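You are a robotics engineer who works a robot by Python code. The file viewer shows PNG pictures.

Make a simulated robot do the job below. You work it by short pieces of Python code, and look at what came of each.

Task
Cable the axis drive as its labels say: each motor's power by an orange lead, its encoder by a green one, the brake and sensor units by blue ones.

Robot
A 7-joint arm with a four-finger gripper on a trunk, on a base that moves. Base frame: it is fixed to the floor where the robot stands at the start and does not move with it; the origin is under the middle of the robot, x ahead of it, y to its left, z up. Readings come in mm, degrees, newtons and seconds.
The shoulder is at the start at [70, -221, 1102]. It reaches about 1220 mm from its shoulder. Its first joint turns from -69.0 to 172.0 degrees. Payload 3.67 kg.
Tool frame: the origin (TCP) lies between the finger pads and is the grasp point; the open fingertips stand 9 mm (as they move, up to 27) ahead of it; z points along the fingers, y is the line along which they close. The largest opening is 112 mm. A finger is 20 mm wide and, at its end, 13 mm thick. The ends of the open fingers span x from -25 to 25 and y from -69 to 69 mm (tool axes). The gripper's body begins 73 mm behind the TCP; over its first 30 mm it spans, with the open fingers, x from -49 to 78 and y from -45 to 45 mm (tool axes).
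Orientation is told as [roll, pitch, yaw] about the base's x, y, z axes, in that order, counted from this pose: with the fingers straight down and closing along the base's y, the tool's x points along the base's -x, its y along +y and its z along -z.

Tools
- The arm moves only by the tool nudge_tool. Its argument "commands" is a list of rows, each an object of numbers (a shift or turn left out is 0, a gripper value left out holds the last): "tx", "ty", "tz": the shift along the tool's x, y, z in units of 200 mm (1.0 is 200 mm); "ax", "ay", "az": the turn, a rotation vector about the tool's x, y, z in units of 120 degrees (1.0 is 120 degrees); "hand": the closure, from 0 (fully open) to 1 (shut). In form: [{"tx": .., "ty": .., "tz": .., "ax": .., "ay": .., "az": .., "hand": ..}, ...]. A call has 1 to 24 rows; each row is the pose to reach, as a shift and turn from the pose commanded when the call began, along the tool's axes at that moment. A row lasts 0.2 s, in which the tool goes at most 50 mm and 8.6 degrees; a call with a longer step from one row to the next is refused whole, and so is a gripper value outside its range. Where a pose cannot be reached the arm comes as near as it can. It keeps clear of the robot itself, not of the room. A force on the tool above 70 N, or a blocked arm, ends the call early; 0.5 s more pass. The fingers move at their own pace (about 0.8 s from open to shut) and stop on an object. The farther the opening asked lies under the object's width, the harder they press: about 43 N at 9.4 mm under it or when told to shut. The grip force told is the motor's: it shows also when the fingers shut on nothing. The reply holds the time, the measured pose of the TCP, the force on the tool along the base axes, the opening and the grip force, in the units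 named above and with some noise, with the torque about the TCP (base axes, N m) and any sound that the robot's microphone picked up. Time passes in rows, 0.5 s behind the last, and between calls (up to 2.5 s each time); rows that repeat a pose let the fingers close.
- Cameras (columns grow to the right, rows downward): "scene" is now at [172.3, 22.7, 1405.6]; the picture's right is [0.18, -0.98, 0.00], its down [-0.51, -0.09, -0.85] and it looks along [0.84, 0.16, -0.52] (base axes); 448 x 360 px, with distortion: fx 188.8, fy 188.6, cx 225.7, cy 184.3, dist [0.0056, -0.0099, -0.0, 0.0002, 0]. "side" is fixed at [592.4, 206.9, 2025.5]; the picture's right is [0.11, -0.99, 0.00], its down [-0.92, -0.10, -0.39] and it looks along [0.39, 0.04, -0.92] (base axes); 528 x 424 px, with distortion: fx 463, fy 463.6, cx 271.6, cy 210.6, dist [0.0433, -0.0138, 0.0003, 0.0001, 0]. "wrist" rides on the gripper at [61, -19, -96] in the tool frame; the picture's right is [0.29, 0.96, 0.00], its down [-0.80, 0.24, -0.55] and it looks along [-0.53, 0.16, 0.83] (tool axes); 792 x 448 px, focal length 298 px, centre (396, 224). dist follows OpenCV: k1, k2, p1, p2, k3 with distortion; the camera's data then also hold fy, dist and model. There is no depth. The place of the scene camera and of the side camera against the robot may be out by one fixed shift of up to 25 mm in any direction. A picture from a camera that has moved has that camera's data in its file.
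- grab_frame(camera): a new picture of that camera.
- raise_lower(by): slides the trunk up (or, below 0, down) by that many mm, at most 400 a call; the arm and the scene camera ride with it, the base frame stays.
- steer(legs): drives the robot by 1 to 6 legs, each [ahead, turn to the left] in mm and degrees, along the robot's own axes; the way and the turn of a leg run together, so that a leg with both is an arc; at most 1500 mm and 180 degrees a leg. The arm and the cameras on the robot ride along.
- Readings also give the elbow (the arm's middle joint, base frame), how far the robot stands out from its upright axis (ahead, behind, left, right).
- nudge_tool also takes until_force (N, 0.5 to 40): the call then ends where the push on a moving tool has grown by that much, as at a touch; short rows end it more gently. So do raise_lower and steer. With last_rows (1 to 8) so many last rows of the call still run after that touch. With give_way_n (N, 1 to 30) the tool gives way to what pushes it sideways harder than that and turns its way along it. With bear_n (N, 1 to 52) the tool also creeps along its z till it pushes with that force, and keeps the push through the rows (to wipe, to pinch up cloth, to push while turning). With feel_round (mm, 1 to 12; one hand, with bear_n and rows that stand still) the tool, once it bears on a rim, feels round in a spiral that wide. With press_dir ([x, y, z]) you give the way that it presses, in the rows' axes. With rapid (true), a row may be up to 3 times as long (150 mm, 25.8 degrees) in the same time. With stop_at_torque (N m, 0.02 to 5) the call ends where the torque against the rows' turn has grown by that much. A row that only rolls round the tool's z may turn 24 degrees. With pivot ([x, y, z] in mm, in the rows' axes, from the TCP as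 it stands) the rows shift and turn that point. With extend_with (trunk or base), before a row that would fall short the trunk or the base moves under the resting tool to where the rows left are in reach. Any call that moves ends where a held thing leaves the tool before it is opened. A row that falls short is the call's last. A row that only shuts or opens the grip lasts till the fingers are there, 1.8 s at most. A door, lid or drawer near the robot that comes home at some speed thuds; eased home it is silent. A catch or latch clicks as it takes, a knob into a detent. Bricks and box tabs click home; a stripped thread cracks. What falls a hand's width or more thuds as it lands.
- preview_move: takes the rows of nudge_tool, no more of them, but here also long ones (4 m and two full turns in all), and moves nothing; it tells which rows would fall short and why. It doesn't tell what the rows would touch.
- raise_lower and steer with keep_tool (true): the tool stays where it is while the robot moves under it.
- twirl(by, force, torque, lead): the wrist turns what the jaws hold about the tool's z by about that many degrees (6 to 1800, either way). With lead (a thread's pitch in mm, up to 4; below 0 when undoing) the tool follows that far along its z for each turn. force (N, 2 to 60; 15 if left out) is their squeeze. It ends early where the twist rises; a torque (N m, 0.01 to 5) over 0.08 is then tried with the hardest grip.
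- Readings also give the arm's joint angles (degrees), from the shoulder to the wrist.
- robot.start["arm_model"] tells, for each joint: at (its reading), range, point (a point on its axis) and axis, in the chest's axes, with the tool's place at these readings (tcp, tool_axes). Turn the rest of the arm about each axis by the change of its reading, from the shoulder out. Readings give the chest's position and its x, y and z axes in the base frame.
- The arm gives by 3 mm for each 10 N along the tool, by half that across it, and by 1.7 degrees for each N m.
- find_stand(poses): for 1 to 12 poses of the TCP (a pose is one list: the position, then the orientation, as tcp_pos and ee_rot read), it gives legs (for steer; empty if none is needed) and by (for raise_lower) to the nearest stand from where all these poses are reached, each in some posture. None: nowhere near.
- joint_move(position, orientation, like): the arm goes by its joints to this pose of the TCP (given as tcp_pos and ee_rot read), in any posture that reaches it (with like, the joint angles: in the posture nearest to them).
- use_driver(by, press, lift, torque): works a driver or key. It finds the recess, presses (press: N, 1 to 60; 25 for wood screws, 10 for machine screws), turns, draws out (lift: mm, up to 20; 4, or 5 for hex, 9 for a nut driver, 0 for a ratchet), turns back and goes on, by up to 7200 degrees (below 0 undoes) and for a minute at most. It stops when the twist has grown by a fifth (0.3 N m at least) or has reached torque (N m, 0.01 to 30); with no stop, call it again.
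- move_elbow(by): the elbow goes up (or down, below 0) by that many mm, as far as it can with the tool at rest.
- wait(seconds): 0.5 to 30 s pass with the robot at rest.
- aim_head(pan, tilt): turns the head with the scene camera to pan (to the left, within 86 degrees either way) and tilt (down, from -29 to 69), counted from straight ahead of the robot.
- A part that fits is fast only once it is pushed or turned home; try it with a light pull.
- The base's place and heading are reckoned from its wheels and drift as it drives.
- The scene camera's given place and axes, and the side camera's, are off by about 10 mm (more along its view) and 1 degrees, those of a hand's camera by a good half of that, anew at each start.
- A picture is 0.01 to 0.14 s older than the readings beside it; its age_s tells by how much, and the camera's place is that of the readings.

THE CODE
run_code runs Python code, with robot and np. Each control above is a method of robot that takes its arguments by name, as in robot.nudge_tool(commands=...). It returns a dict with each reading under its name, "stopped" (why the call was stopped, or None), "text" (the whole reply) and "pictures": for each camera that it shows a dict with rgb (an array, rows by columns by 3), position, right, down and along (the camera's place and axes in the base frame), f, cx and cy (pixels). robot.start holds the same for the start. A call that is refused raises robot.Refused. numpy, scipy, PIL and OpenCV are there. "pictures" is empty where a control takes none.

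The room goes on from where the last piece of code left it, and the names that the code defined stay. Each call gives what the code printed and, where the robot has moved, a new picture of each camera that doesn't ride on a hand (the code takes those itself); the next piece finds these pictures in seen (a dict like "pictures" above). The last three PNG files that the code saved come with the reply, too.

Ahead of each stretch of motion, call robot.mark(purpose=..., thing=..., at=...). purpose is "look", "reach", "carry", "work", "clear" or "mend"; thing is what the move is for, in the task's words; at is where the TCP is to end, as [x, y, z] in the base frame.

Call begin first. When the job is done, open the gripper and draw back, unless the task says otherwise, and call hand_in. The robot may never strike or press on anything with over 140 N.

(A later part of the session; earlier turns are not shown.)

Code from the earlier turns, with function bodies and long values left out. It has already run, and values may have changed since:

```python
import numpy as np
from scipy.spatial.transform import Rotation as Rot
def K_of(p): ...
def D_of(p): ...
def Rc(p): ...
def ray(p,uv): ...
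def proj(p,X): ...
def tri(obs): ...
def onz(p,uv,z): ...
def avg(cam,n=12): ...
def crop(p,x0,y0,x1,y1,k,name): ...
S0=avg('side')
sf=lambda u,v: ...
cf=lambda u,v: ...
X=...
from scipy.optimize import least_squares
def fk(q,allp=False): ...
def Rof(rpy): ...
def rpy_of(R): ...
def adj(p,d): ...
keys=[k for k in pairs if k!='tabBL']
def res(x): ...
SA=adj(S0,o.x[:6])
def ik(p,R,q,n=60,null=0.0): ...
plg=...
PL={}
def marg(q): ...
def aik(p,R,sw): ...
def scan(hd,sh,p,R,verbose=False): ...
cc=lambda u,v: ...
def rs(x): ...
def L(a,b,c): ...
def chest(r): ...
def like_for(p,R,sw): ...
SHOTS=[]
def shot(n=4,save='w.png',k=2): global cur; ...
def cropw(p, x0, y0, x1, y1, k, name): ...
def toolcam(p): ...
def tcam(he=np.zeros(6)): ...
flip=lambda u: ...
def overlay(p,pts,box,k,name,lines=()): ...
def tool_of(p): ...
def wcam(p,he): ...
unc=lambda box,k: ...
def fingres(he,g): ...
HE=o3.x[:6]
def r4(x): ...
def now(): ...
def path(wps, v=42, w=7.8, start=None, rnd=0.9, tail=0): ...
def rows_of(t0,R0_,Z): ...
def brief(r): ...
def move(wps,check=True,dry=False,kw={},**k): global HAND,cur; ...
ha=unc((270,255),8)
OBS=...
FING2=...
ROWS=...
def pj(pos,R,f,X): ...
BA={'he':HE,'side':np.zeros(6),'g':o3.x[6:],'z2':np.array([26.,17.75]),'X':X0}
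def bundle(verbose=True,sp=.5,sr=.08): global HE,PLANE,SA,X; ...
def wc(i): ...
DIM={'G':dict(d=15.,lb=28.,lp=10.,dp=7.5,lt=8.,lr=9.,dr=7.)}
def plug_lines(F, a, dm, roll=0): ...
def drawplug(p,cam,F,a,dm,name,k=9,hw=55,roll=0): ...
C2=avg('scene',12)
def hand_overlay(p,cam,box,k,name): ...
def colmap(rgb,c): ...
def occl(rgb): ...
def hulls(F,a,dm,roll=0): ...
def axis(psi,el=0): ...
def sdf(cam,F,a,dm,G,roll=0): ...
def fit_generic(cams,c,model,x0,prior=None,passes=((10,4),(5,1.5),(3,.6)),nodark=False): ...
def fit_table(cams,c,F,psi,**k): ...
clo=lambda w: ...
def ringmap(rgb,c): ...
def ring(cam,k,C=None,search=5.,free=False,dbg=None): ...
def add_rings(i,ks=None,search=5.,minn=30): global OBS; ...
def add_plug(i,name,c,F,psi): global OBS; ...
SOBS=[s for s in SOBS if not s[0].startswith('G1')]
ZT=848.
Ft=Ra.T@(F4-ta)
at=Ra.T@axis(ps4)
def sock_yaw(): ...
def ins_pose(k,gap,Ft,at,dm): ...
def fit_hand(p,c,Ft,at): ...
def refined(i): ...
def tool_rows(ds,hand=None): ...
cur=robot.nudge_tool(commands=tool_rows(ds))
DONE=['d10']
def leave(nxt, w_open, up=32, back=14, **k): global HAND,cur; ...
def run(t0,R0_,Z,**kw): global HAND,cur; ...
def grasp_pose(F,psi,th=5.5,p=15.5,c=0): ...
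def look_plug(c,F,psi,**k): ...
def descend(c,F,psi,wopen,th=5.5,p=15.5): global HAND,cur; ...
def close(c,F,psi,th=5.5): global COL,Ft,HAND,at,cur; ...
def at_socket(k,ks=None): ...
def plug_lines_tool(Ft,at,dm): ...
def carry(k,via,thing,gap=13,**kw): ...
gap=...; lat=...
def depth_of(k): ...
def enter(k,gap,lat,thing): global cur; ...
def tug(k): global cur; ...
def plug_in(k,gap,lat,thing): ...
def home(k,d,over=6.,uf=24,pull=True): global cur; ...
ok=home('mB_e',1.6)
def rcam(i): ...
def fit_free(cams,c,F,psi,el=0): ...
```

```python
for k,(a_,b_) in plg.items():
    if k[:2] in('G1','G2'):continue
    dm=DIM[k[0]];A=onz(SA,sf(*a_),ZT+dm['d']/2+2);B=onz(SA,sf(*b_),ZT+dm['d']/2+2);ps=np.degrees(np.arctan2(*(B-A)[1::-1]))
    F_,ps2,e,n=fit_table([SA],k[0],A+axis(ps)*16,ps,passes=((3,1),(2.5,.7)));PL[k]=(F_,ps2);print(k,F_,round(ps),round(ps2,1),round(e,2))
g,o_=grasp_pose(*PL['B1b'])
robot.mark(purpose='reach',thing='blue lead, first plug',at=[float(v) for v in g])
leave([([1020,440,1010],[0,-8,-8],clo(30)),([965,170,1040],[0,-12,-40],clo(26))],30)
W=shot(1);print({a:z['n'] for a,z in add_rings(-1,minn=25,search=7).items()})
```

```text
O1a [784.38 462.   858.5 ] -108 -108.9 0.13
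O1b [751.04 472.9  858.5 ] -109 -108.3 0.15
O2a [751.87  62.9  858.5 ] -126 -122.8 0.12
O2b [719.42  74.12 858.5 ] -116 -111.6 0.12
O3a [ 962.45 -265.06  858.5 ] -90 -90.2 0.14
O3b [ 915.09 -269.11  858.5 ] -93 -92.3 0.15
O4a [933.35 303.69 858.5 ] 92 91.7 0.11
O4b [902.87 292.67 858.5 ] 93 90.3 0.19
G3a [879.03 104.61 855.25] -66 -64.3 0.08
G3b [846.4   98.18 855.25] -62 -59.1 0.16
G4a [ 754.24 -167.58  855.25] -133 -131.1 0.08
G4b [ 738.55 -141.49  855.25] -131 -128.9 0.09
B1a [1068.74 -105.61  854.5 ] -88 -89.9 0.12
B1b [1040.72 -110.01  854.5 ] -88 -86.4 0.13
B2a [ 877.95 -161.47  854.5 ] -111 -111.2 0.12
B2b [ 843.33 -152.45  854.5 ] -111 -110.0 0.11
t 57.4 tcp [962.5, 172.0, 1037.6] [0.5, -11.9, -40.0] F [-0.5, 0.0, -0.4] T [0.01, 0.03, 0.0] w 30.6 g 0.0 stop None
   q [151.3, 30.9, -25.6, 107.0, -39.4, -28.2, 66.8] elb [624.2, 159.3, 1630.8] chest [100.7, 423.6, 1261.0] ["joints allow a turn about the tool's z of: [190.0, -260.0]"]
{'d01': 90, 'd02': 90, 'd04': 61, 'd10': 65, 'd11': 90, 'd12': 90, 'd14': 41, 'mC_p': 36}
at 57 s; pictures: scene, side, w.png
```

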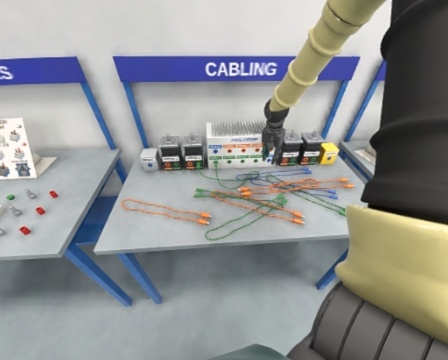

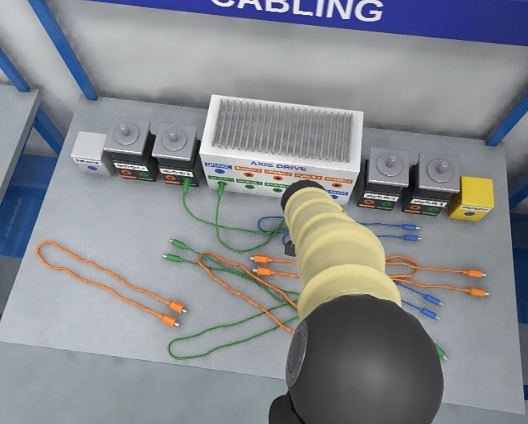

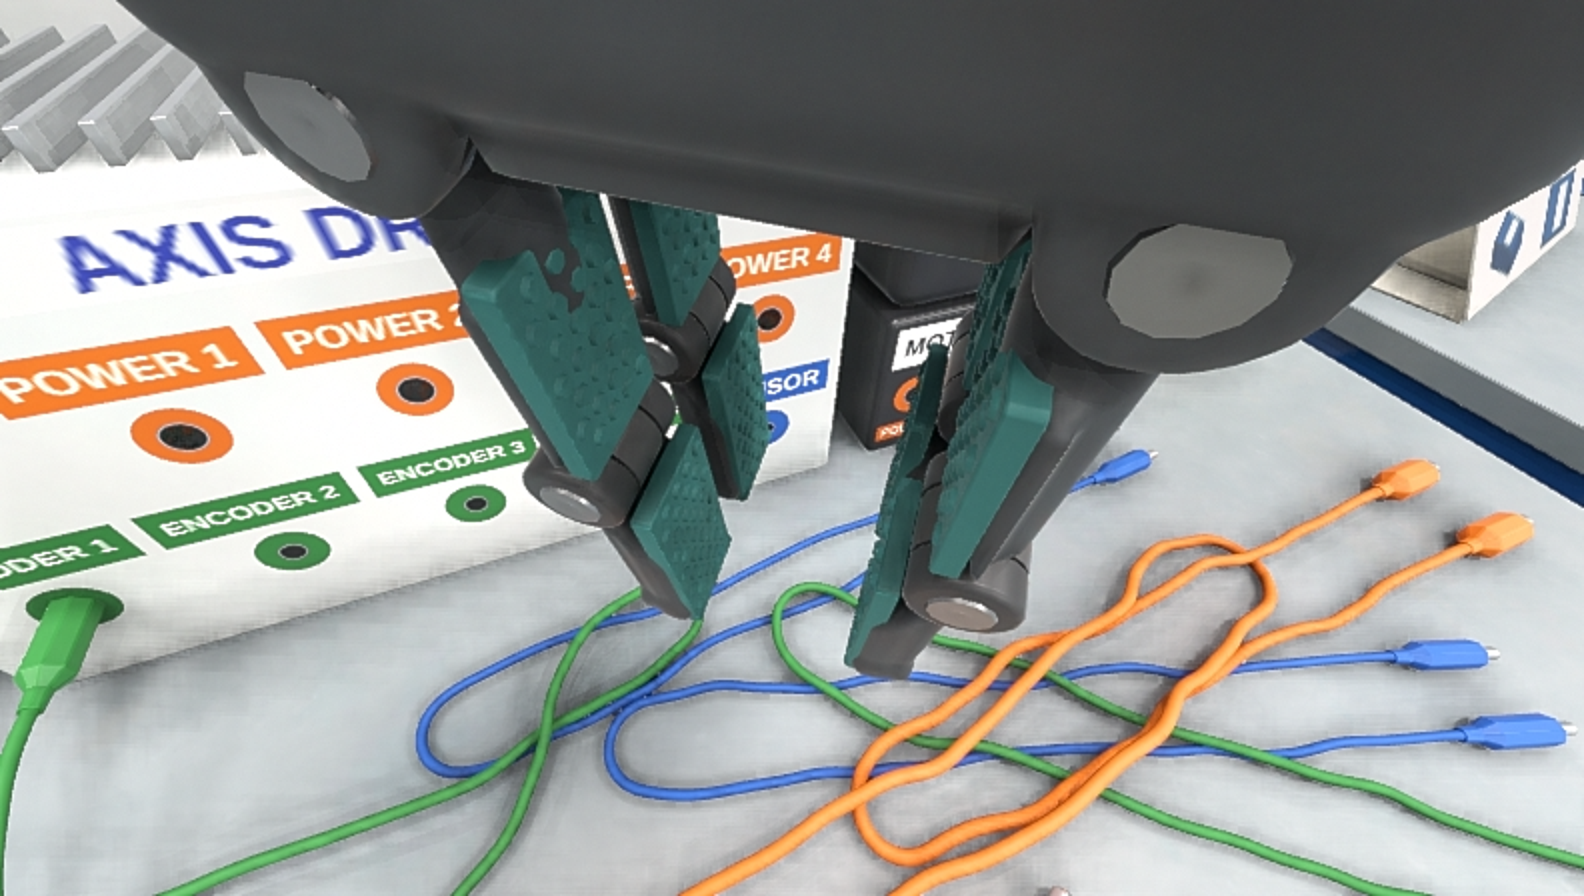

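```python
bundle(verbose=False,sp=.9,sr=.15)
for k in keys[:20]:print(k,X[k])
cam=rcam(-1)
for k in('B1b','B2a','B2b','O3a','O3b'):
    F_,ps,e,n=fit_table([cam],k[0],*PL[k]);print(k,PL[k],F_,ps,e,n)
cropw(W,400,240,680,448,5,'a.png');cropw(W,190,250,450,448,5,'b.png');cropw(W,660,210,792,390,7,'c.png')
```

```text
cost 18.6 n 167 he [-5.05  4.2  -2.81 -0.27  0.68  0.24] sd [0.44 0.26 0.8  0.09 0.15 0.08] 
side [  2.18  18.39 -20.31  -0.45   0.28   0.73] g [24.77  5.3  56.21  8.96 26.42 17.93] plane 1114.306750177381 yaw -0.62 pitch 73.89472817447846
brakeU [1119.92  764.04  892.99]
mA_p [1118.7   671.68  893.18]
mA_e [1118.23  625.72  893.22]
mB_p [1117.48  551.9   893.21]
mB_e [1116.93  505.94  893.21]
d00 [1115.96  412.15  966.38]
d01 [1115.14  338.26  966.4 ]
d02 [1114.32  264.37  966.4 ]
d03 [1113.55  190.47  966.4 ]
d04 [1112.68  116.55  966.4 ]
d10 [1115.94  412.13  896.37]
d11 [1115.24  338.27  896.34]
d12 [1114.47  264.42  896.33]
d13 [1113.58  190.47  896.35]
d14 [1112.78  116.58  896.34]
mC_p [1111.72   22.13  893.21]
mC_e [1111.24  -23.84  893.21]
mD_p [1110.37  -97.07  893.2 ]
mD_e [1109.91 -143.04  893.21]
sens [1108.91 -234.68  892.99]
B1b (array([1040.72, -110.01,  854.5 ]), np.float64(-86.36244259948997)) [1040.32 -113.29  854.5 ] -87.25106054440214 0.08185906428434409 403
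B2a (array([ 877.95, -161.47,  854.5 ]), np.float64(-111.19094143289558)) [ 877.47 -165.51  854.5 ] -109.99599465659865 0.08200572301163865 611
B2b (array([ 843.33, -152.45,  854.5 ]), np.float64(-109.95808435188515)) [ 842.56 -155.82  854.5 ] -109.30599042559487 0.09593727015575777 680
O3a (array([ 962.45, -265.06,  858.5 ]), np.float64(-90.22482449092023)) [ 962.81 -265.17  858.5 ] -89.88966216881022 0.3613720090064605 469
O3b (array([ 915.09, -269.11,  858.5 ]), np.float64(-92.25074918004077)) [ 915.57 -269.13  858.5 ] -91.82206758077264 0.3771977814693596 519
at 57 s; pictures: a.png, b.png, c.png
```

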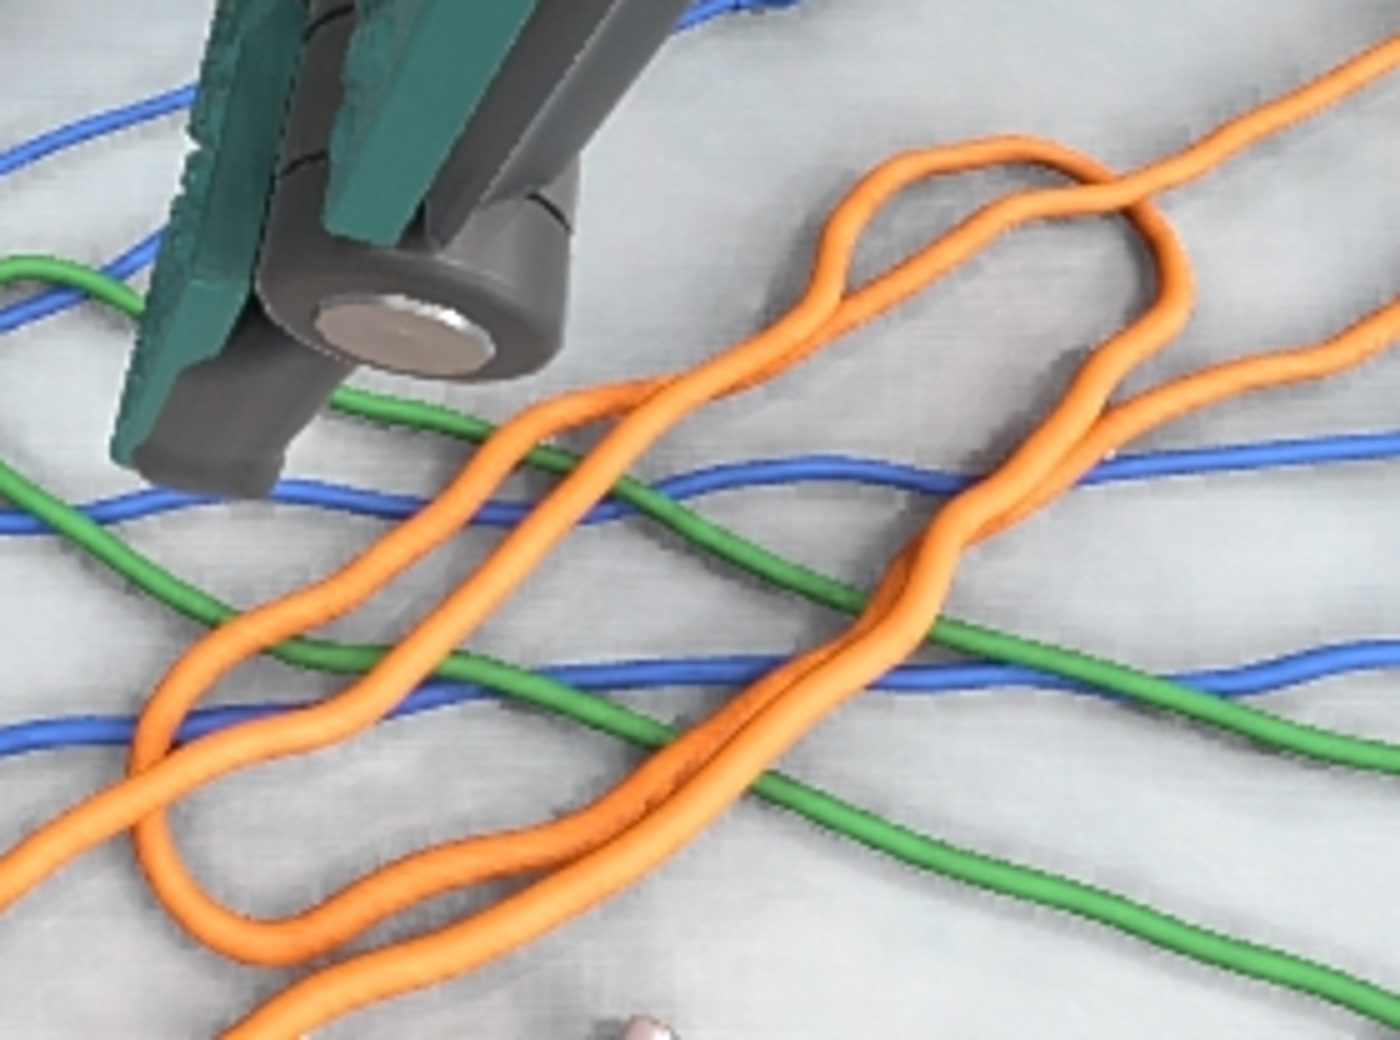

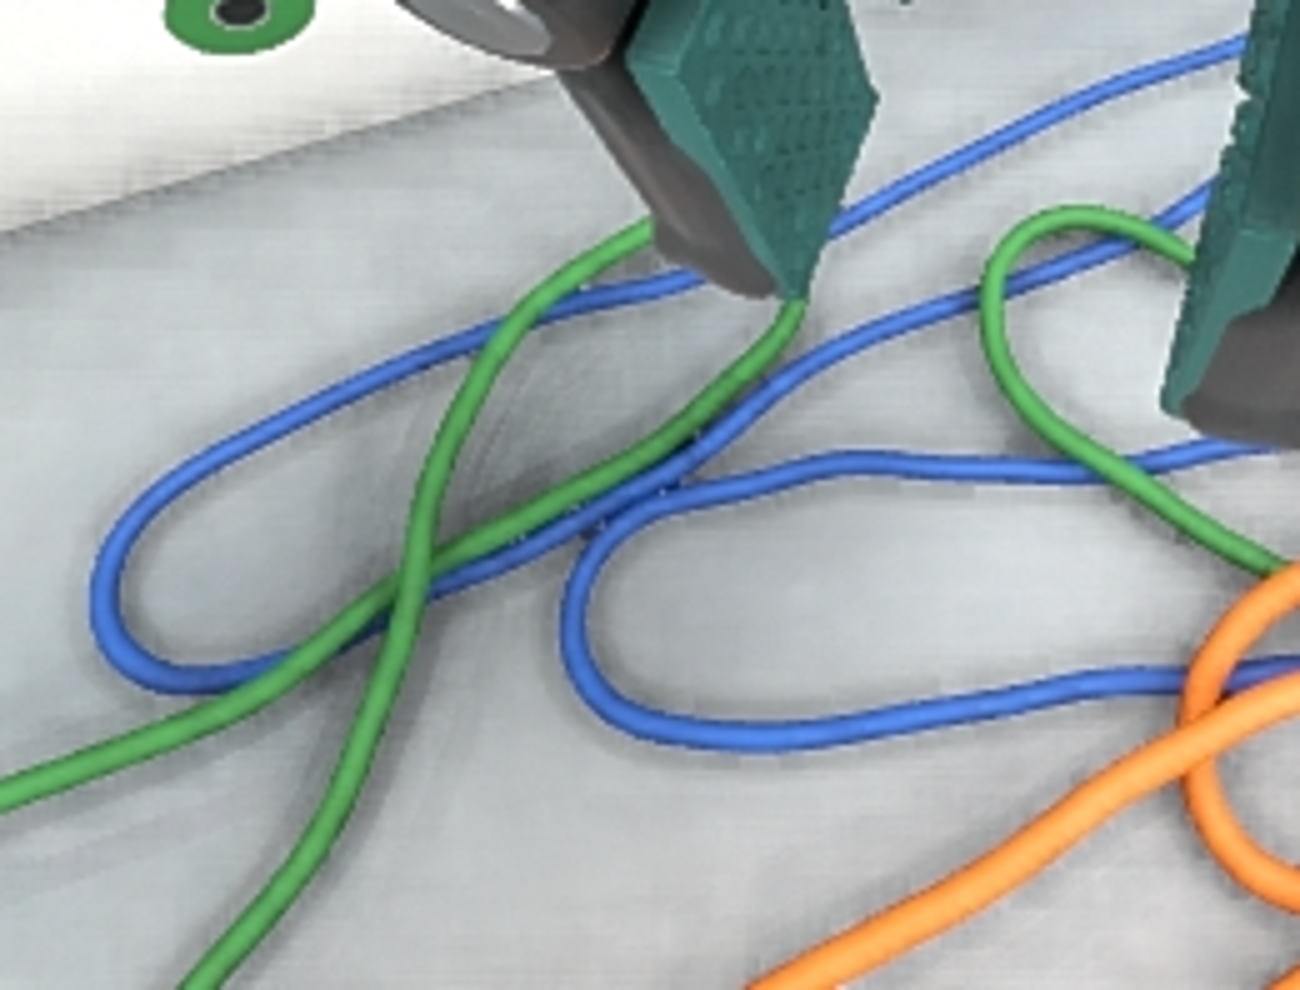

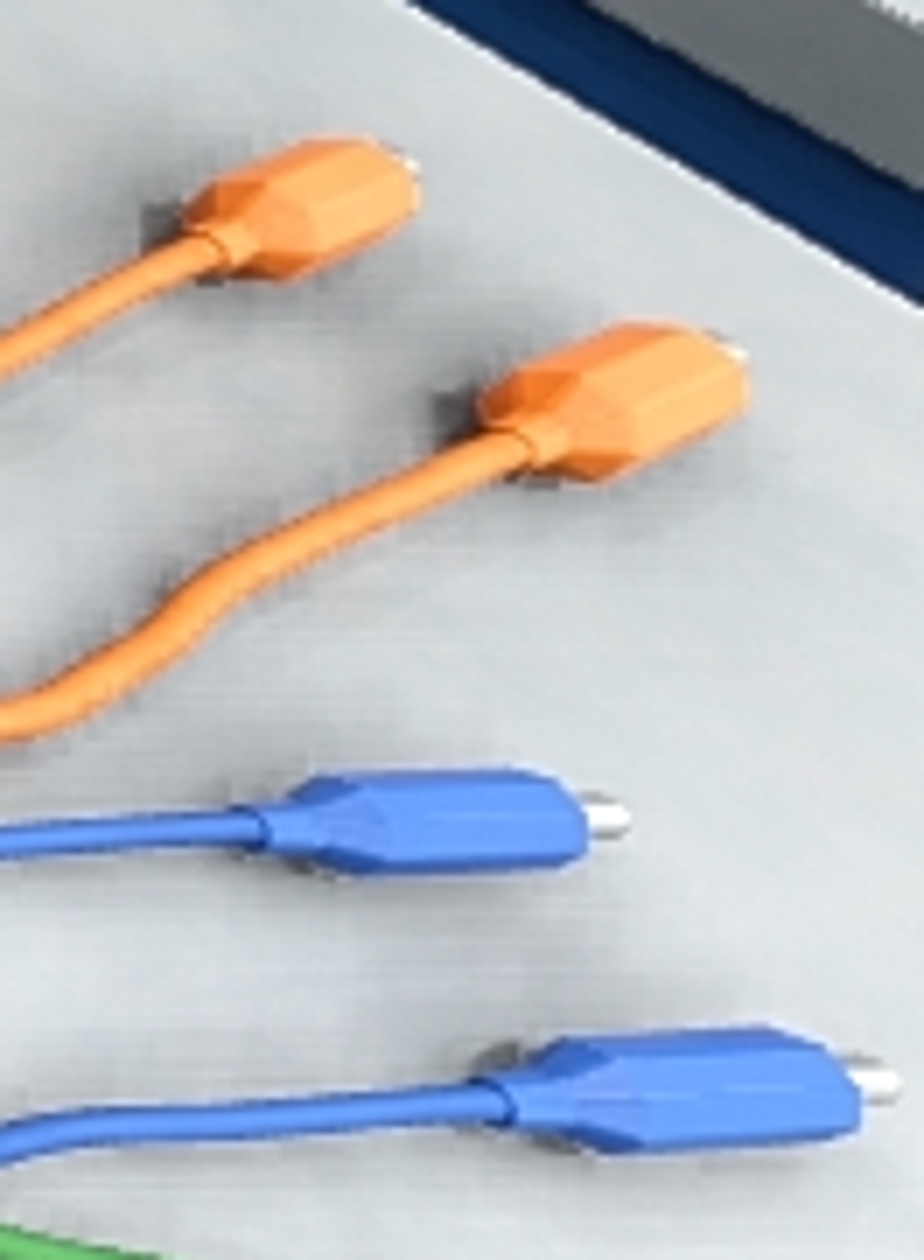

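```python
F,psi=fit_table([cam],'B',*PL['B1b'])[:2]
g,o_=grasp_pose(F,psi)
run(*path([(g+[-8,15,75],[0,-6,psi+8],clo(21)),(g+[-1,0,21],o_,clo(20))],v=36))
F,psi=look_plug('B',F,psi);print({a:z['n'] for a,z in add_rings(-1,minn=25,search=7).items()})
```

```text
t 59.9 tcp [1041.6, -77.7, 898.7] [-0.1, -5.4, -87.5] F [-0.5, 0.3, 0.3] T [0.04, -0.05, -0.02] w 20.8 g 0.1 stop None
   q [136.6, 50.5, -28.4, 77.5, -24.0, -39.6, 81.8] elb [696.2, 44.5, 1472.0] chest [113.1, 402.6, 1263.8] ["joints allow a turn about the tool's z of: [140.0, -270.0]"]
plug [1040.94 -114.32  854.5 ] -87.1 fit 0.15 703 in tool [-31.49  -2.38  46.58]
{'mC_e': 90}
at 60 s; pictures: scene, side, w.png, a.png
```

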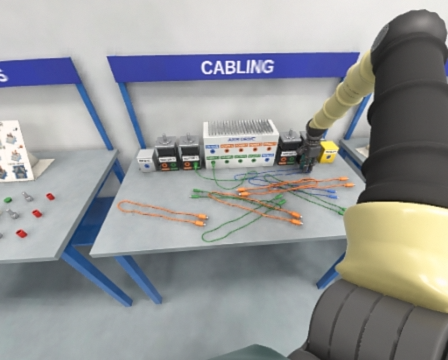

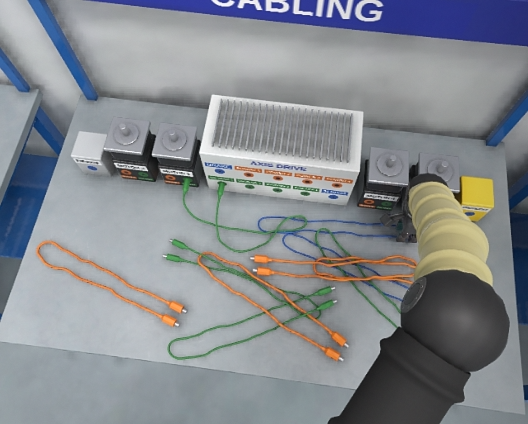

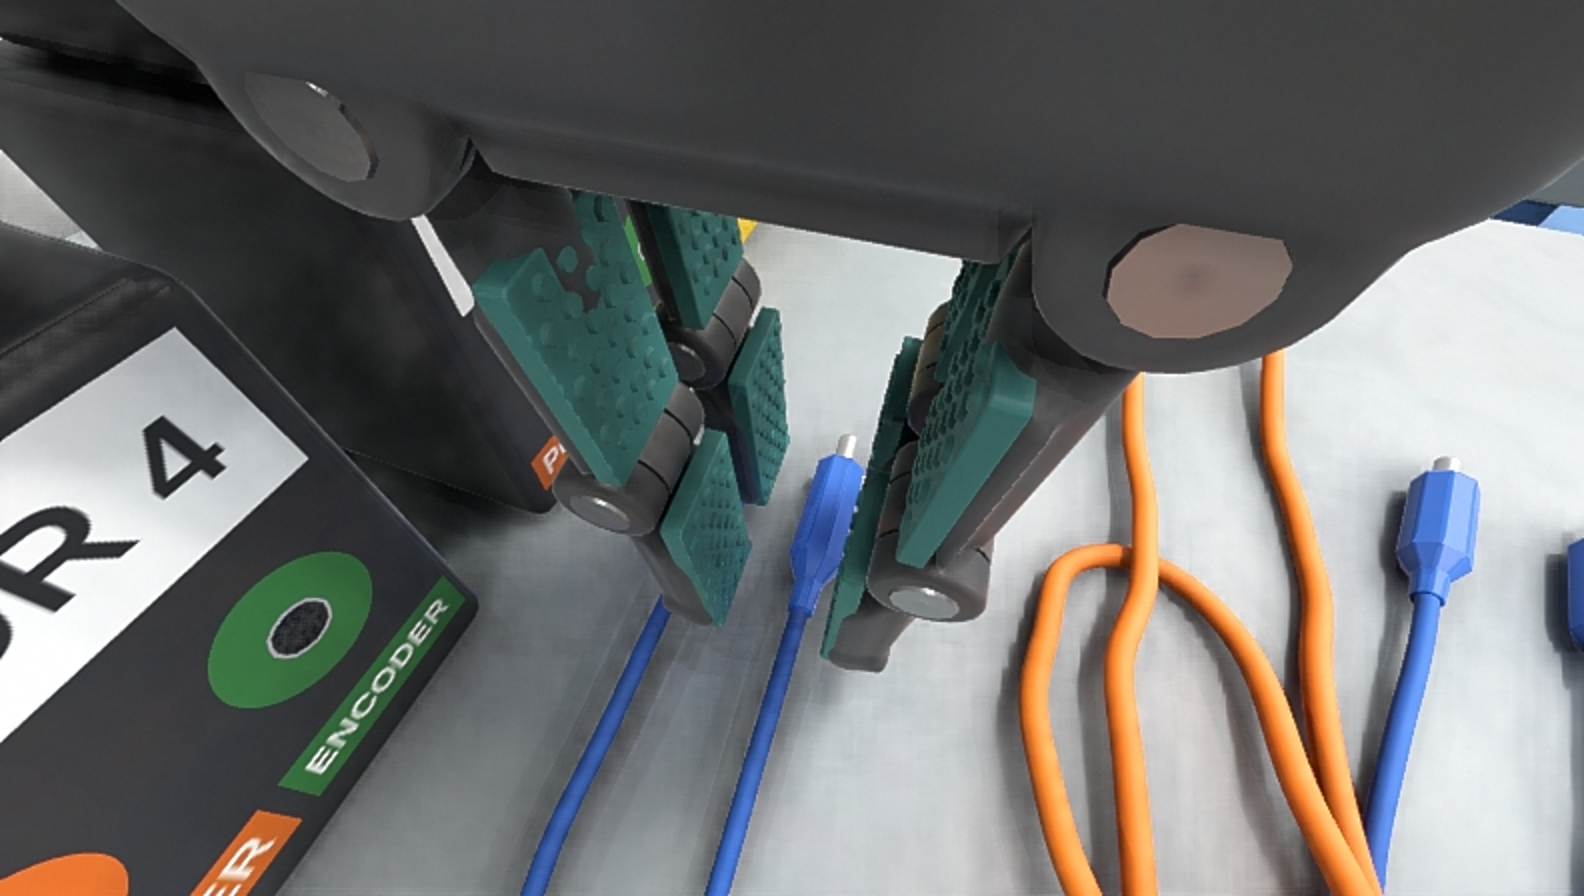

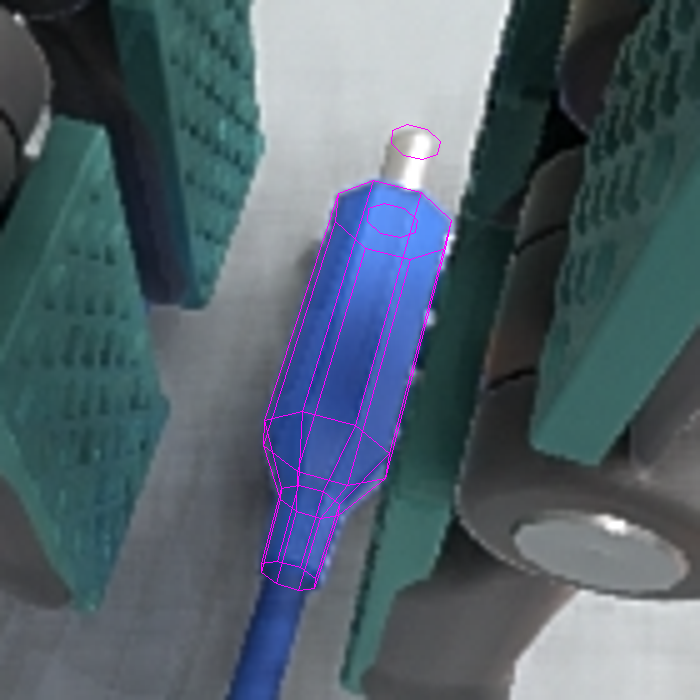

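```python
print(cur['text']);t,R=tool_of(SHOTS[-1]);print(t,g)
z=ring(wc(-1),'mC_e',free=True);print(z['P']-X['mC_e'],z['r'])
for k in('B2a','B1b'):print(k,fit_table([wc(-1)],'B',*PL[k])[:3])
x,e,n=fit_generic([rcam(len(SHOTS)-2),wc(-1)],'B',lambda x:(x[:3],axis(x[3]),dict(DIM['B'],d=x[4],lb=x[5]),x[6]),np.r_[F,psi,13,30,0],prior=lambda x:[x[6]/30]);print(x,e,n)
```

```text
time: 59.9
tcp_pos: [1041.6, -77.7, 898.7]
ee_rot: [-0.1, -5.4, -87.5]
contact_force: [-0.5, 0.3, 0.3]
torque: [0.04, -0.05, -0.02]
width: 20.8
grasp_force: 0.1
joint angles: [136.6, 50.5, -28.4, 77.5, -24.0, -39.6, 81.8]
elbow: [696.2, 44.5, 1472.0]
joints allow a turn about the tool's z of: [140.0, -270.0]
trunk travel left (down, up): [-709.0, 131.0]
robot x, y, heading: [98.9, 424.9, 31.4]
stands out: [622.0, 280.0, 300.0, 970.0]
chest position: [113.1, 402.6, 1263.8]
chest axes: [[0.8528, 0.5223, -0.0002], [-0.5222, 0.8526, 0.0193], [0.0103, -0.0163, 0.9998]]
head pan, tilt: [-38.0, 42.1]
[1041.72  -78.67  898.03] [1038.26  -70.4   877.97]
[-0.   -0.35  1.22] 12.952010532466975
B2a (array([ 877.69, -166.16,  854.5 ]), np.float64(-110.26605113416636), np.float64(0.17139260403200088))
B1b (array([1040.94, -114.32,  854.5 ]), np.float64(-87.0856843029366), np.float64(0.1502861503515661))
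[1041.03 -115.28  853.4   -87.08   13.05   32.69   -6.17] 0.1226719173668927 1054
at 60 s; pictures: none, as the robot has not moved
```

```python
np.set_printoptions(precision=3)
q=np.array(cur['joint angles']);c,A=chest(cur);p_,R_=fk(q)
print('with lean',c+A@p_,rpy_of(A@R_))
A0=Rot.from_euler('z',31.49,degrees=True).as_matrix();c0=np.array([100.7,423.6,1262.3])
print('no lean',c0+A0@p_,rpy_of(A0@R_),'aim',g+[-1,0,21],o_)
C3=avg('scene',3);print(C3['position'],C3['right'],C3['down'],C2['position'],C2['right'],C2['down'])
print(robot.start['text'][:200])
np.set_printoptions(precision=2)
print(robot.find_stand(poses=[[1066,-235,916,0,-2,0]])['text'])
print(robot.preview_move(commands=[dict(tx=-0.8)])['text'])
```

```text
with lean [1042.008  -79.666  898.095] [ -0.059  -5.379 -87.506]
no lean [1033.293  -64.434  914.067] [  0.491  -6.339 -87.558] aim [1037.263  -70.404  898.969] [0, -5.5, np.float64(-87.25106054440214)]
[ 271.1  412.3 1543.7] [-0.114 -0.993 -0.015] [-0.674  0.088 -0.734] [ 256.2  436.8 1542. ] [-0.113 -0.994 -0.001] [-0.666  0.076 -0.742]
time: 0.0
tcp_pos: [393.1, 367.7, 1230.6]
ee_rot: [0.0, 0.1, -0.1]
contact_force: [-0.9, -1.1, 0.3]
torque: [-0.03, -0.02, 0.0]
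width: 112.3
grasp_force: 0.0
joint angles: [122.2, -9.9, 104.0, 90.3, 1
legs: [[0.0, -63.4], [167.7, 0.0], [0.0, 63.4]]
by: 0.0
every row is in reach
at 60 s; pictures: scene, side
```

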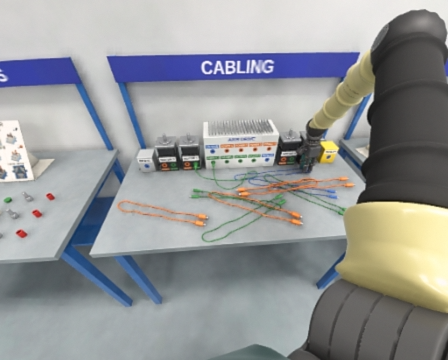

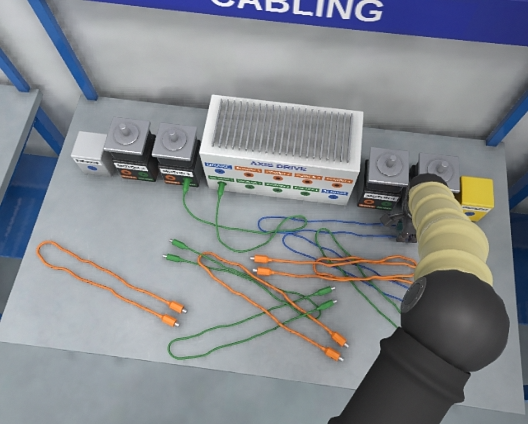

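```python
def evalstand(b,hd,sz,items):
    Rb=Rot.from_euler('z',hd,degrees=True).as_matrix();ch=np.array([b[0],b[1],sz]);out=[]
    for nm,(p,o_) in items.items():
        best=None
        for sw in range(30,121,10):
            s=aik(Rb.T@(p-ch),Rb.T@Rof(o_),sw)
            if s is None:break
            Wr=Rb.T@(p-Rof(o_)[:,2]*221-ch);pr=-(.5*s[1][1]+.35*Wr[1]-.15*221)
            if best is None or marg(s[0])>best[0]:best=(marg(s[0]),sw,pr,s[0][3],Wr[0])
        out.append('%s:%s'%(nm,'X' if best is None else 'm%d s%d L%d e%d f%d'%best))
    print(b,hd,sz,' | '.join(out))
Fn=np.array([-40,0,26.6]);an=np.array([-.995,0,.096])
items={k:grasp_pose(*PL[k]) for k in('B1a','O3b','G4b','O2b','O1b','G2a','G3b')}
items.update({k:ins_pose(k,-12,Fn,an,DIM['G']) for k in('sens','d14','mA_p','brakeU')})
for b,hd,sz in[((270,380),-10,1262),((280,380),0,1262),((280,380),0,1380),((280,380),20,1262),((250,400),-5,1262),((300,400),0,1350)]:evalstand(b,hd,sz,items)
ps_=[[float(v) for v in np.r_[p,o_]] for p,o_ in items.values()]
print(robot.find_stand(poses=ps_)['text'])
```

```text
(270, 380) -10 1262 B1a:m53 s40 L369 e80 f859 | O3b:m49 s40 L503 e94 f739 | G4b:m23 s100 L301 e120 f582 | O2b:m8 s100 L133 e132 f508 | O1b:m18 s30 L24 e110 f466 | G2a:m26 s30 L75 e96 f641 | G3b:m20 s50 L287 e123 f574 | sens:m60 s40 L475 e73 f870 | d14:m51 s30 L299 e89 f812 | mA_p:m0 s30 L-119 e53 f722 | brakeU:m-13 s30 L-202 e31 f707
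(280, 380) 0 1262 B1a:m52 s50 L452 e89 f788 | O3b:m43 s30 L590 e100 f637 | G4b:m18 s90 L414 e125 f498 | O2b:m5 s40 L413 e138 f462 | O1b:m26 s30 L97 e116 f491 | G2a:m37 s30 L167 e103 f654 | G3b:m14 s40 L392 e129 f533 | sens:m56 s30 L580 e80 f765 | d14:m45 s50 L361 e98 f769 | mA_p:m13 s30 L-15 e65 f775 | brakeU:m2 s30 L-95 e49 f776
(280, 380) 0 1380 B1a:m54 s60 L430 e83 f788 | O3b:m49 s40 L579 e94 f637 | G4b:m24 s120 L334 e119 f498 | O2b:m13 s40 L409 e130 f462 | O1b:m24 s30 L83 e110 f491 | G2a:m34 s30 L156 e97 f654 | G3b:m21 s30 L407 e122 f533 | sens:m66 s40 L567 e75 f765 | d14:m50 s40 L377 e93 f769 | mA_p:m11 s30 L-26 e59 f775 | brakeU:m0 s30 L-108 e40 f776
(280, 380) 20 1262 B1a:m43 s100 L499 e98 f596 | O3b:m37 s30 L666 e106 f399 | G4b:m13 s100 L515 e130 f307 | O2b:m-1 s120 L281 e145 f350 | O1b:m17 s40 L227 e126 f514 | G2a:m28 s60 L271 e115 f641 | G3b:m5 s40 L515 e138 f423 | sens:m49 s120 L574 e88 f509 | d14:m35 s30 L557 e108 f632 | mA_p:m39 s30 L199 e82 f828 | brakeU:m29 s30 L126 e69 f861
(250, 400) -5 1262 B1a:m56 s50 L408 e79 f854 | O3b:m51 s30 L559 e92 f717 | G4b:m24 s90 L385 e119 f569 | O2b:m11 s100 L183 e132 f514 | O1b:m19 s30 L79 e112 f507 | G2a:m33 s30 L135 e97 f677 | G3b:m20 s40 L365 e123 f582 | sens:m59 s40 L526 e70 f847 | d14:m54 s30 L356 e89 f820 | mA_p:m8 s30 L-57 e57 f778 | brakeU:m-4 s30 L-140 e38 f771
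(300, 400) 0 1350 B1a:m54 s60 L446 e87 f768 | O3b:m46 s40 L592 e97 f617 | G4b:m22 s100 L413 e121 f478 | O2b:m9 s40 L429 e134 f442 | O1b:m26 s30 L100 e116 f471 | G2a:m37 s30 L176 e103 f634 | G3b:m16 s40 L405 e127 f513 | sens:m61 s30 L591 e78 f745 | d14:m46 s30 L413 e97 f749 | mA_p:m14 s30 L-3 e67 f755 | brakeU:m4 s30 L-81 e52 f756
legs: [[0.0, -26.6], [167.7, 0.0], [0.0, 26.6]]
by: 100.0
at 60 s; pictures: scene, side
```

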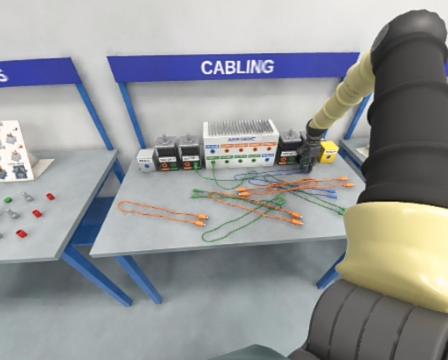

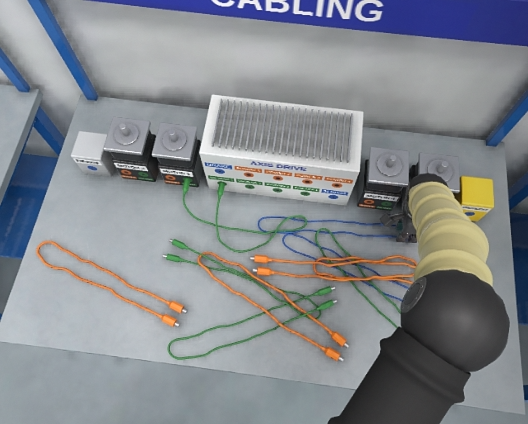

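```python
t,R=now();p=t+[-35,10,60]
robot.mark(purpose='mend',thing='stand: base leaned at far reach',at=[float(v) for v in p])
run(*path([(p,rpy_of(R),None)],v=25))
print(cur['chest axes'])
cur=robot.steer(legs=[[0,-44],[190,0]],keep_tool=True);print(cur['text'])
```

```text
t 62.3 tcp [1008.1, -67.0, 954.1] [0.2, -5.7, -87.5] F [0.1, -0.1, -0.8] T [-0.02, -0.02, -0.02] w 20.8 g 0.1 stop None
   q [145.1, 47.3, -34.6, 84.0, -24.0, -39.6, 81.6] elb [668.3, 50.0, 1518.7] chest [107.7, 413.5, 1261.2] ["joints allow a turn about the tool's z of: [140.0, -270.0]"]
[[0.8527, 0.5224, -0.0003], [-0.5224, 0.8527, 0.01], [0.0055, -0.0084, 1.0]]
time: 73.0
tcp_pos: [999.6, -76.9, 958.5]
ee_rot: [0.4, -5.8, -88.3]
contact_force: [-0.8, -0.8, -0.2]
torque: [0.01, -0.03, 0.02]
width: 20.8
grasp_force: 0.0
joint angles: [128.8, 7.5, 3.0, 95.3, -23.1, -33.2, 90.4]
elbow: [701.9, -12.2, 1556.7]
trunk travel left (down, up): [-710.0, 130.0]
robot x, y, heading: [285.4, 381.5, -13.1]
stands out: [858.0, 280.0, 300.0, 353.0]
chest position: [286.8, 380.2, 1261.1]
chest axes: [[0.9736, -0.228, -0.0005], [0.228, 0.9736, 0.0004], [0.0004, -0.0005, 1.0]]
head pan, tilt: [-38.0, 42.1]
at 73 s; pictures: scene, side
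```

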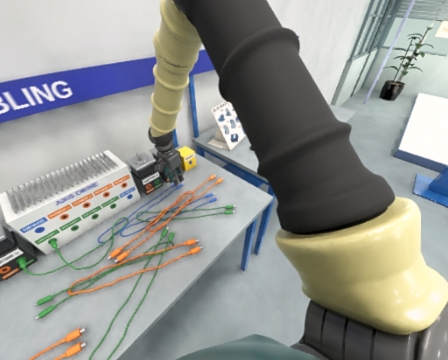

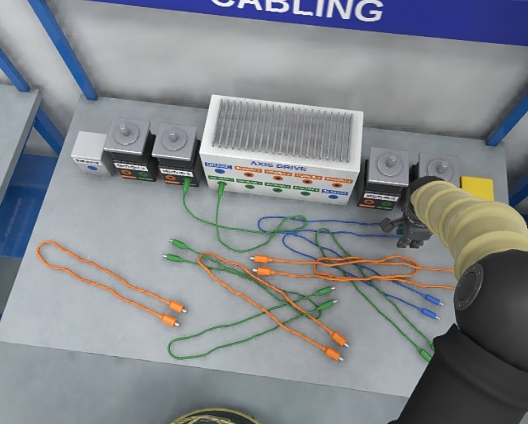

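```python
iB=len(SHOTS)-1  # leaning shot
OBS=[o for o in OBS if o[0]!=iB]
W=shot(1);cam=wc(-1)
for k in('mC_p','mC_e','mD_p','mD_e','sens','d14'):
    z=ring(cam,k,free=True,search=8)
    if z:print(k,z['P']-X[k],z['r'],z['n'])
old=rcam(iB-1)
for k in('B1b','B2a','B2b'):
    a_=fit_table([old],'B',*PL[k]);b_=fit_table([cam],'B',a_[0],a_[1]);print(k,a_[:3],b_)
```

```text
B1b (array([1040.32, -113.29,  854.5 ]), np.float64(-87.25106054440214), np.float64(0.08185906428434409)) (array([1035.69, -127.15,  854.5 ]), np.float64(-88.4740508404853), np.float64(0.060505338307687534), 215)
B2a (array([ 877.47, -165.51,  854.5 ]), np.float64(-109.99599465659865), np.float64(0.08200572301163865)) (array([ 871.34, -176.75,  854.5 ]), np.float64(-111.17217723377264), np.float64(0.11030069096558007), 589)
B2b (array([ 842.56, -155.82,  854.5 ]), np.float64(-109.30599042559487), np.float64(0.09593727015575777)) (array([ 836.54, -166.74,  854.5 ]), np.float64(-110.34366191761829), np.float64(0.16134138704991016), 565)
at 73 s; pictures: w.png
```

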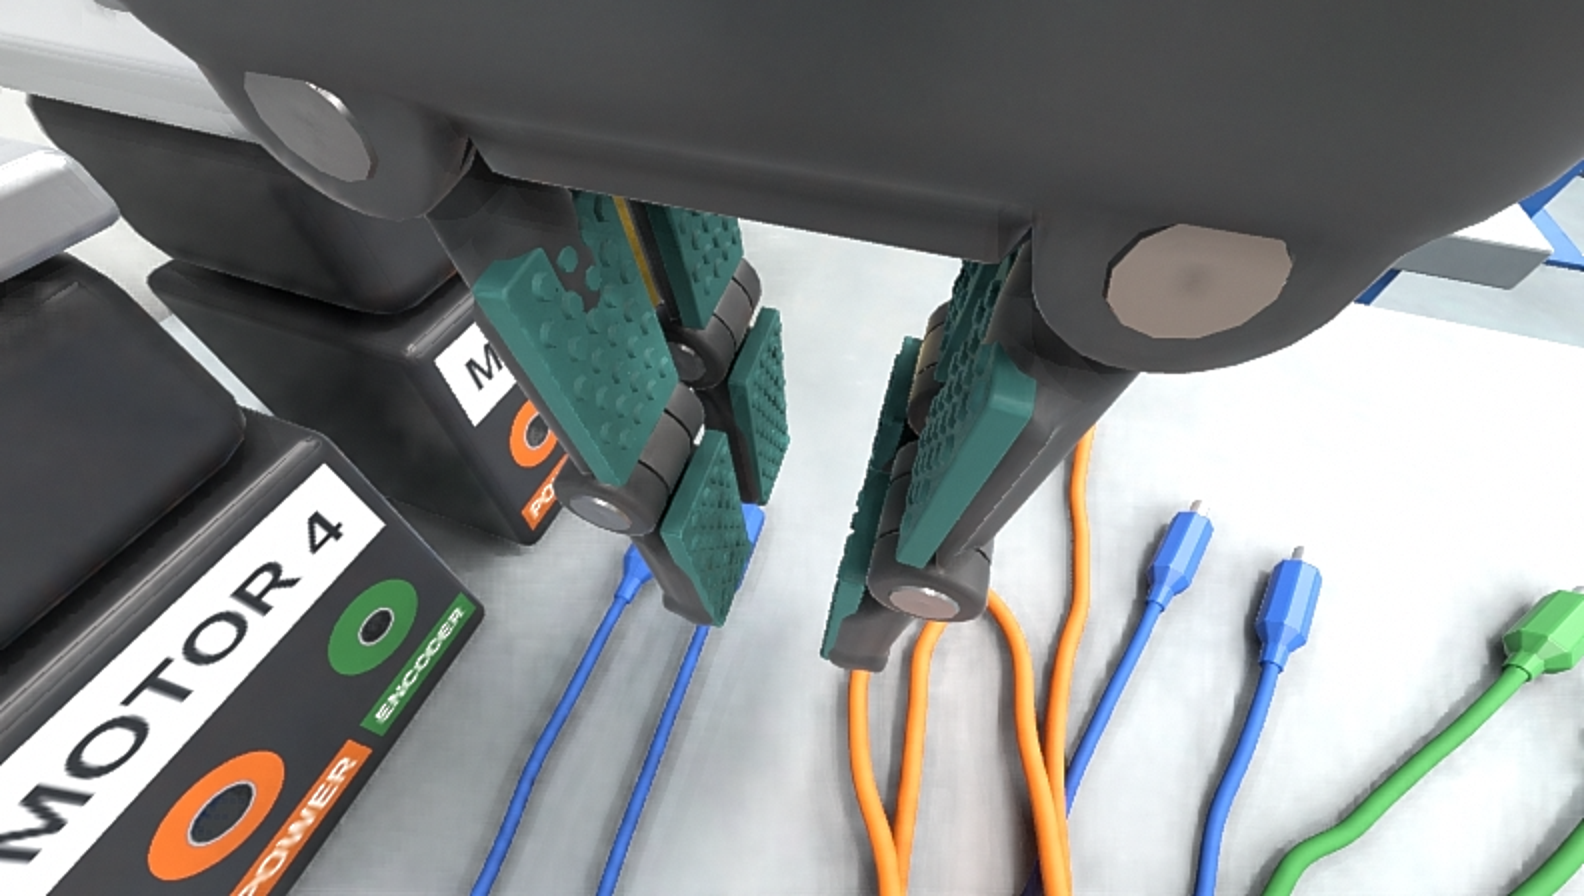

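```python
EPOCH={i:0 for i in range(len(SHOTS)-1)};ECUR=1
def shift_world(dx,dy,dyaw,c0,upto):
    global S0,PLANE,X,SA
    Rz=Rot.from_euler('z',dyaw,degrees=True).as_matrix();c0=np.array(c0,float);T=lambda p:Rz@(np.array(p)-c0)+c0+[dx,dy,0]
    def tc(p):
        p['position']=T(p['position'])
        for a in('right','down','along'):p[a]=Rz@p[a]
    for s in SHOTS[:upto]:tc(s)
    S0=dict(S0);tc(S0);SA=adj(S0,BA['side'])
    for k in BA['X']:BA['X'][k]=T(BA['X'][k])
    for k in PL:PL[k]=(T(PL[k][0]),PL[k][1]+dyaw)
    X=BA['X'];PLANE=np.array([X['d12'][0],PLANE[1]-np.radians(dyaw)])
def bundle(verbose=False,sp=.9,sr=.15):
    global HE,X,SA,PLANE
    names=sorted(set(o[1] for o in OBS)|set(keys[:20]));ix={k:i for i,k in enumerate(names)}
    sh=sorted(set(o[0] for o in OBS));TP={s:tool_of(SHOTS[s]) for s in sh}
    Xi=np.array([BA['X'][k] if k in BA['X'] else tri([(wcam(SHOTS[o[0]],HE),o[2]) for o in OBS if o[1]==k])[0] for k in names])
    oi=np.array([ix[o[1]] for o in OBS]);oj=np.array([sh.index(o[0]) for o in OBS]);ou=np.array([o[2] for o in OBS]);osg=np.array([o[3] for o in OBS])
    TT=np.array([TP[s][0] for s in sh]);TR=np.array([TP[s][1] for s in sh]);ep=np.array([EPOCH.get(s,ECUR) for s in sh])
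    si=np.array([ix[o[0]] for o in SOBS]);su=np.array([o[1] for o in SOBS]);ss=np.array([o[2] for o in SOBS]);skx=[ix[k] for k in keys[:20]]
    n=len(names)*3;m=6*len(sh);c0=np.array([1100,260,0.])
    def f(x,parts=False):
        he=x[:6];P=x[22:22+n].reshape(-1,3);D=x[22+n:22+n+m].reshape(-1,6);E=np.vstack([x[22+n+m:].reshape(-1,3),np.zeros(3)])[ep];c=tcam(he);cr=Rc(c);r=[]
        Rz=Rot.from_rotvec(np.radians(E[:,2:3])*[0,0,1]).as_matrix()
        t=np.einsum('nij,nj->ni',Rz,TT-c0)+c0+np.c_[E[:,:2],0*E[:,0]]+D[:,:3];R=Rot.from_rotvec(np.radians(D[:,3:])).as_matrix()@Rz@TR
        cc_=np.einsum('nji,nj->ni',(R@cr)[oj],P[oi]-(t+R@c['position'])[oj]);e=np.c_[396+c['f']*cc_[:,0]/cc_[:,2],224+c['f']*cc_[:,1]/cc_[:,2]]-ou
        if parts:return e,t,R
        r.append((e/osg[:,None]).ravel());r.append(((proj(adj(S0,x[6:12]),P[si])-su)/ss[:,None]).ravel())
        g=x[12:16];r.append(fingres(he,g))
        Q=np.array([(sx*(g[0] if o_ else g[1]),sy*x[17],x[16]) for (sx,o_,sy),u in FING2]);r.append(((proj(c,Q)-np.array([u for _,u in FING2]))/.6).ravel());r.append([(x[17]-17.75)/.5,(x[16]-26)/2])
        for gq in ROWS:
            z=P[[ix[k] for k in gq],2];r.append((z-z.mean())/.15)
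        r.append((P[skx,0]-x[18]-x[19]*(P[skx,1]-260))/.4)
        for a in(0,1):r.append((P[[ix['d%d%d'%(a,i)] for i in range(5)],1]-x[20]+x[21]*np.arange(5))/.15)
        r.append([(P[ix[m_+'_p'],1]-P[ix[m_+'_e'],1]-P[ix['mB_p'],1]+P[ix['mB_e'],1])/.15 for m_ in('mA','mC','mD')]+[(P[ix['brakeU'],2]-P[ix['sens'],2])/.5])
        r+=[he[:3]/6,he[3:]/.6,x[6:9]/25,x[9:12]/1.2,(D[:,:3]/sp).ravel(),(D[:,3:]/sr).ravel(),(x[22+n+m:].reshape(-1,3)/[15,15,1.]).ravel()]
        return np.concatenate(r)
    D0=np.array([BA['D'].get(s,np.zeros(6)) for s in sh]);E0=np.r_[BA.get('E',[]),np.zeros(9)][:3*ECUR]
    x0=np.r_[BA['he'],BA['side'],BA['g'],BA['z2'],PLANE,Xi[ix['d10'],1],73.8,Xi.ravel(),D0.ravel(),E0]
    o=least_squares(f,x0,loss='soft_l1',f_scale=2.,x_scale='jac',ftol=1e-5,max_nfev=30);x=o.x;e,t,R=f(x,True)
    BA.update(he=x[:6],side=x[6:12],g=x[12:16],z2=x[16:18],X=dict(zip(names,x[22:22+n].reshape(-1,3))),D=dict(zip(sh,x[22+n:22+n+m].reshape(-1,6))),E=x[22+n+m:],T={s:(t[j],R[j]) for j,s in enumerate(sh)});HE=x[:6];X=BA['X'];SA=adj(S0,x[6:12]);PLANE=x[18:20]
    print('BA',round(o.cost,1),len(o.fun)-len(x),'he',x[:6],'yaw',-np.degrees(x[19]).round(2),'E',BA['E'],'last D',BA['D'][sh[-1]],'res',np.abs(e[oj==len(sh)-1]).max().round(2))
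def refined(i):
    i%=len(SHOTS);return BA['T'][i] if i in BA['T'] else tool_of(SHOTS[i])
shift_world(-4.6,-13.8,-1.15,[1040,-113,0],len(SHOTS)-1)
print({a:(z['P']-X[a],z['n']) for a,z in add_rings(-1,minn=25,search=6).items()})
for k in('B2a','B2b'):
    for i in(iB-1,-1):add_plug(i,k,'B',*fit_table([wc(i)],'B',*PL[k])[:2])
bundle()
for k in keys[:20]:print(k,X[k])
print(X['B2a_F'],X['B2b_F'],X['B2a_R'])
```

```text
{'mC_p': (array([ 0.05,  1.57, -0.66]), 76), 'mC_e': (array([ 0.04,  1.18, -0.32]), 90), 'mD_p': (array([0.  , 0.16, 0.4 ]), 53)}
BA 19.3 177 he [-5.07  4.23 -2.77 -0.26  0.68  0.25] yaw -1.49 E [-2.27  1.25  0.27] last D [ 0.01 -0.03 -0.58  0.01  0.01 -0.02] res 0.21
brakeU [1128.23  749.63  893.09]
mA_p [1125.62  657.4   893.26]
mA_e [1124.44  611.46  893.31]
mB_p [1122.59  537.74  893.29]
mB_e [1121.31  491.78  893.3 ]
d00 [1118.95  398.08  966.44]
d01 [1117.01  324.21  966.46]
d02 [1115.09  250.33  966.46]
d03 [1113.2   176.44  966.46]
d04 [1111.21  102.53  966.46]
d10 [1118.94  398.06  896.41]
d11 [1117.13  324.21  896.37]
d12 [1115.23  250.37  896.37]
d13 [1113.22  176.43  896.38]
d14 [1111.3   102.56  896.38]
mC_p [1108.8     8.16  893.3 ]
mC_e [1107.63  -37.81  893.3 ]
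mD_p [1105.68 -111.82  893.3 ]
mD_e [1104.49 -157.77  893.29]
sens [1102.11 -249.33  893.08]
[ 871.59 -176.3   854.42] [ 836.73 -166.47  854.18] [ 882.28 -148.58  854.2 ]
at 73 s; pictures: none, as the robot has not moved
```

```python
for k in('B2a','B2b'):
    F0=X[k+'_F'];ps=np.degrees(np.arctan2(*(F0-X[k+'_R'])[1::-1]))
    print(fit_generic([rcam(iB-1),rcam(-1)],'B',lambda x:(x[:3],axis(x[3]),dict(DIM['B'],d=x[4],lb=x[5],lt=x[7]),x[6]),np.r_[F0,ps,13,30,0,6],prior=lambda x:[x[6]/30]))
F,psi=fit_table([rcam(-1)],'B',[1035.7,-127.2,854.5],-88.4)[:2];print(F,psi)
g,o_=grasp_pose(F,psi,th=5,p=16)
robot.mark(purpose='reach',thing='blue lead, first plug',at=[float(v) for v in g])
run(*path([(g+[-4,0,45],o_,clo(20)),(g+[-1,0,20],o_,clo(20))],v=25))
F,psi=look_plug('B',F,psi)
```

```text
(array([ 871.45, -176.6 ,  854.33, -111.14,   12.75,   29.86,    0.82,   10.18]), np.float64(0.07839947136826733), 1248)
(array([ 836.54, -166.73,  854.23, -110.52,   12.66,   29.86,   -2.12,    9.83]), np.float64(0.11989840293334848), 1297)
[1035.51 -126.82  854.5 ] -88.5072688793253
t 75.3 tcp [1034.9, -79.1, 904.0] [-0.1, -5.3, -88.7] F [-0.1, 0.7, -0.4] T [0.03, 0.04, 0.0] w 20.8 g 0.0 stop None
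   q [121.4, 6.8, 3.7, 87.6, -21.5, -34.1, 89.4] elb [737.4, -14.8, 1500.2] chest [285.2, 380.9, 1263.5] ["joints allow a turn about the tool's z of: [130.0, -290.0]"]
plug [1035.68 -125.53  854.5 ] -88.0 fit 0.124 746 in tool [-42.24  -0.73  52.57]
at 75 s; pictures: scene, side, w.png, a.png
```

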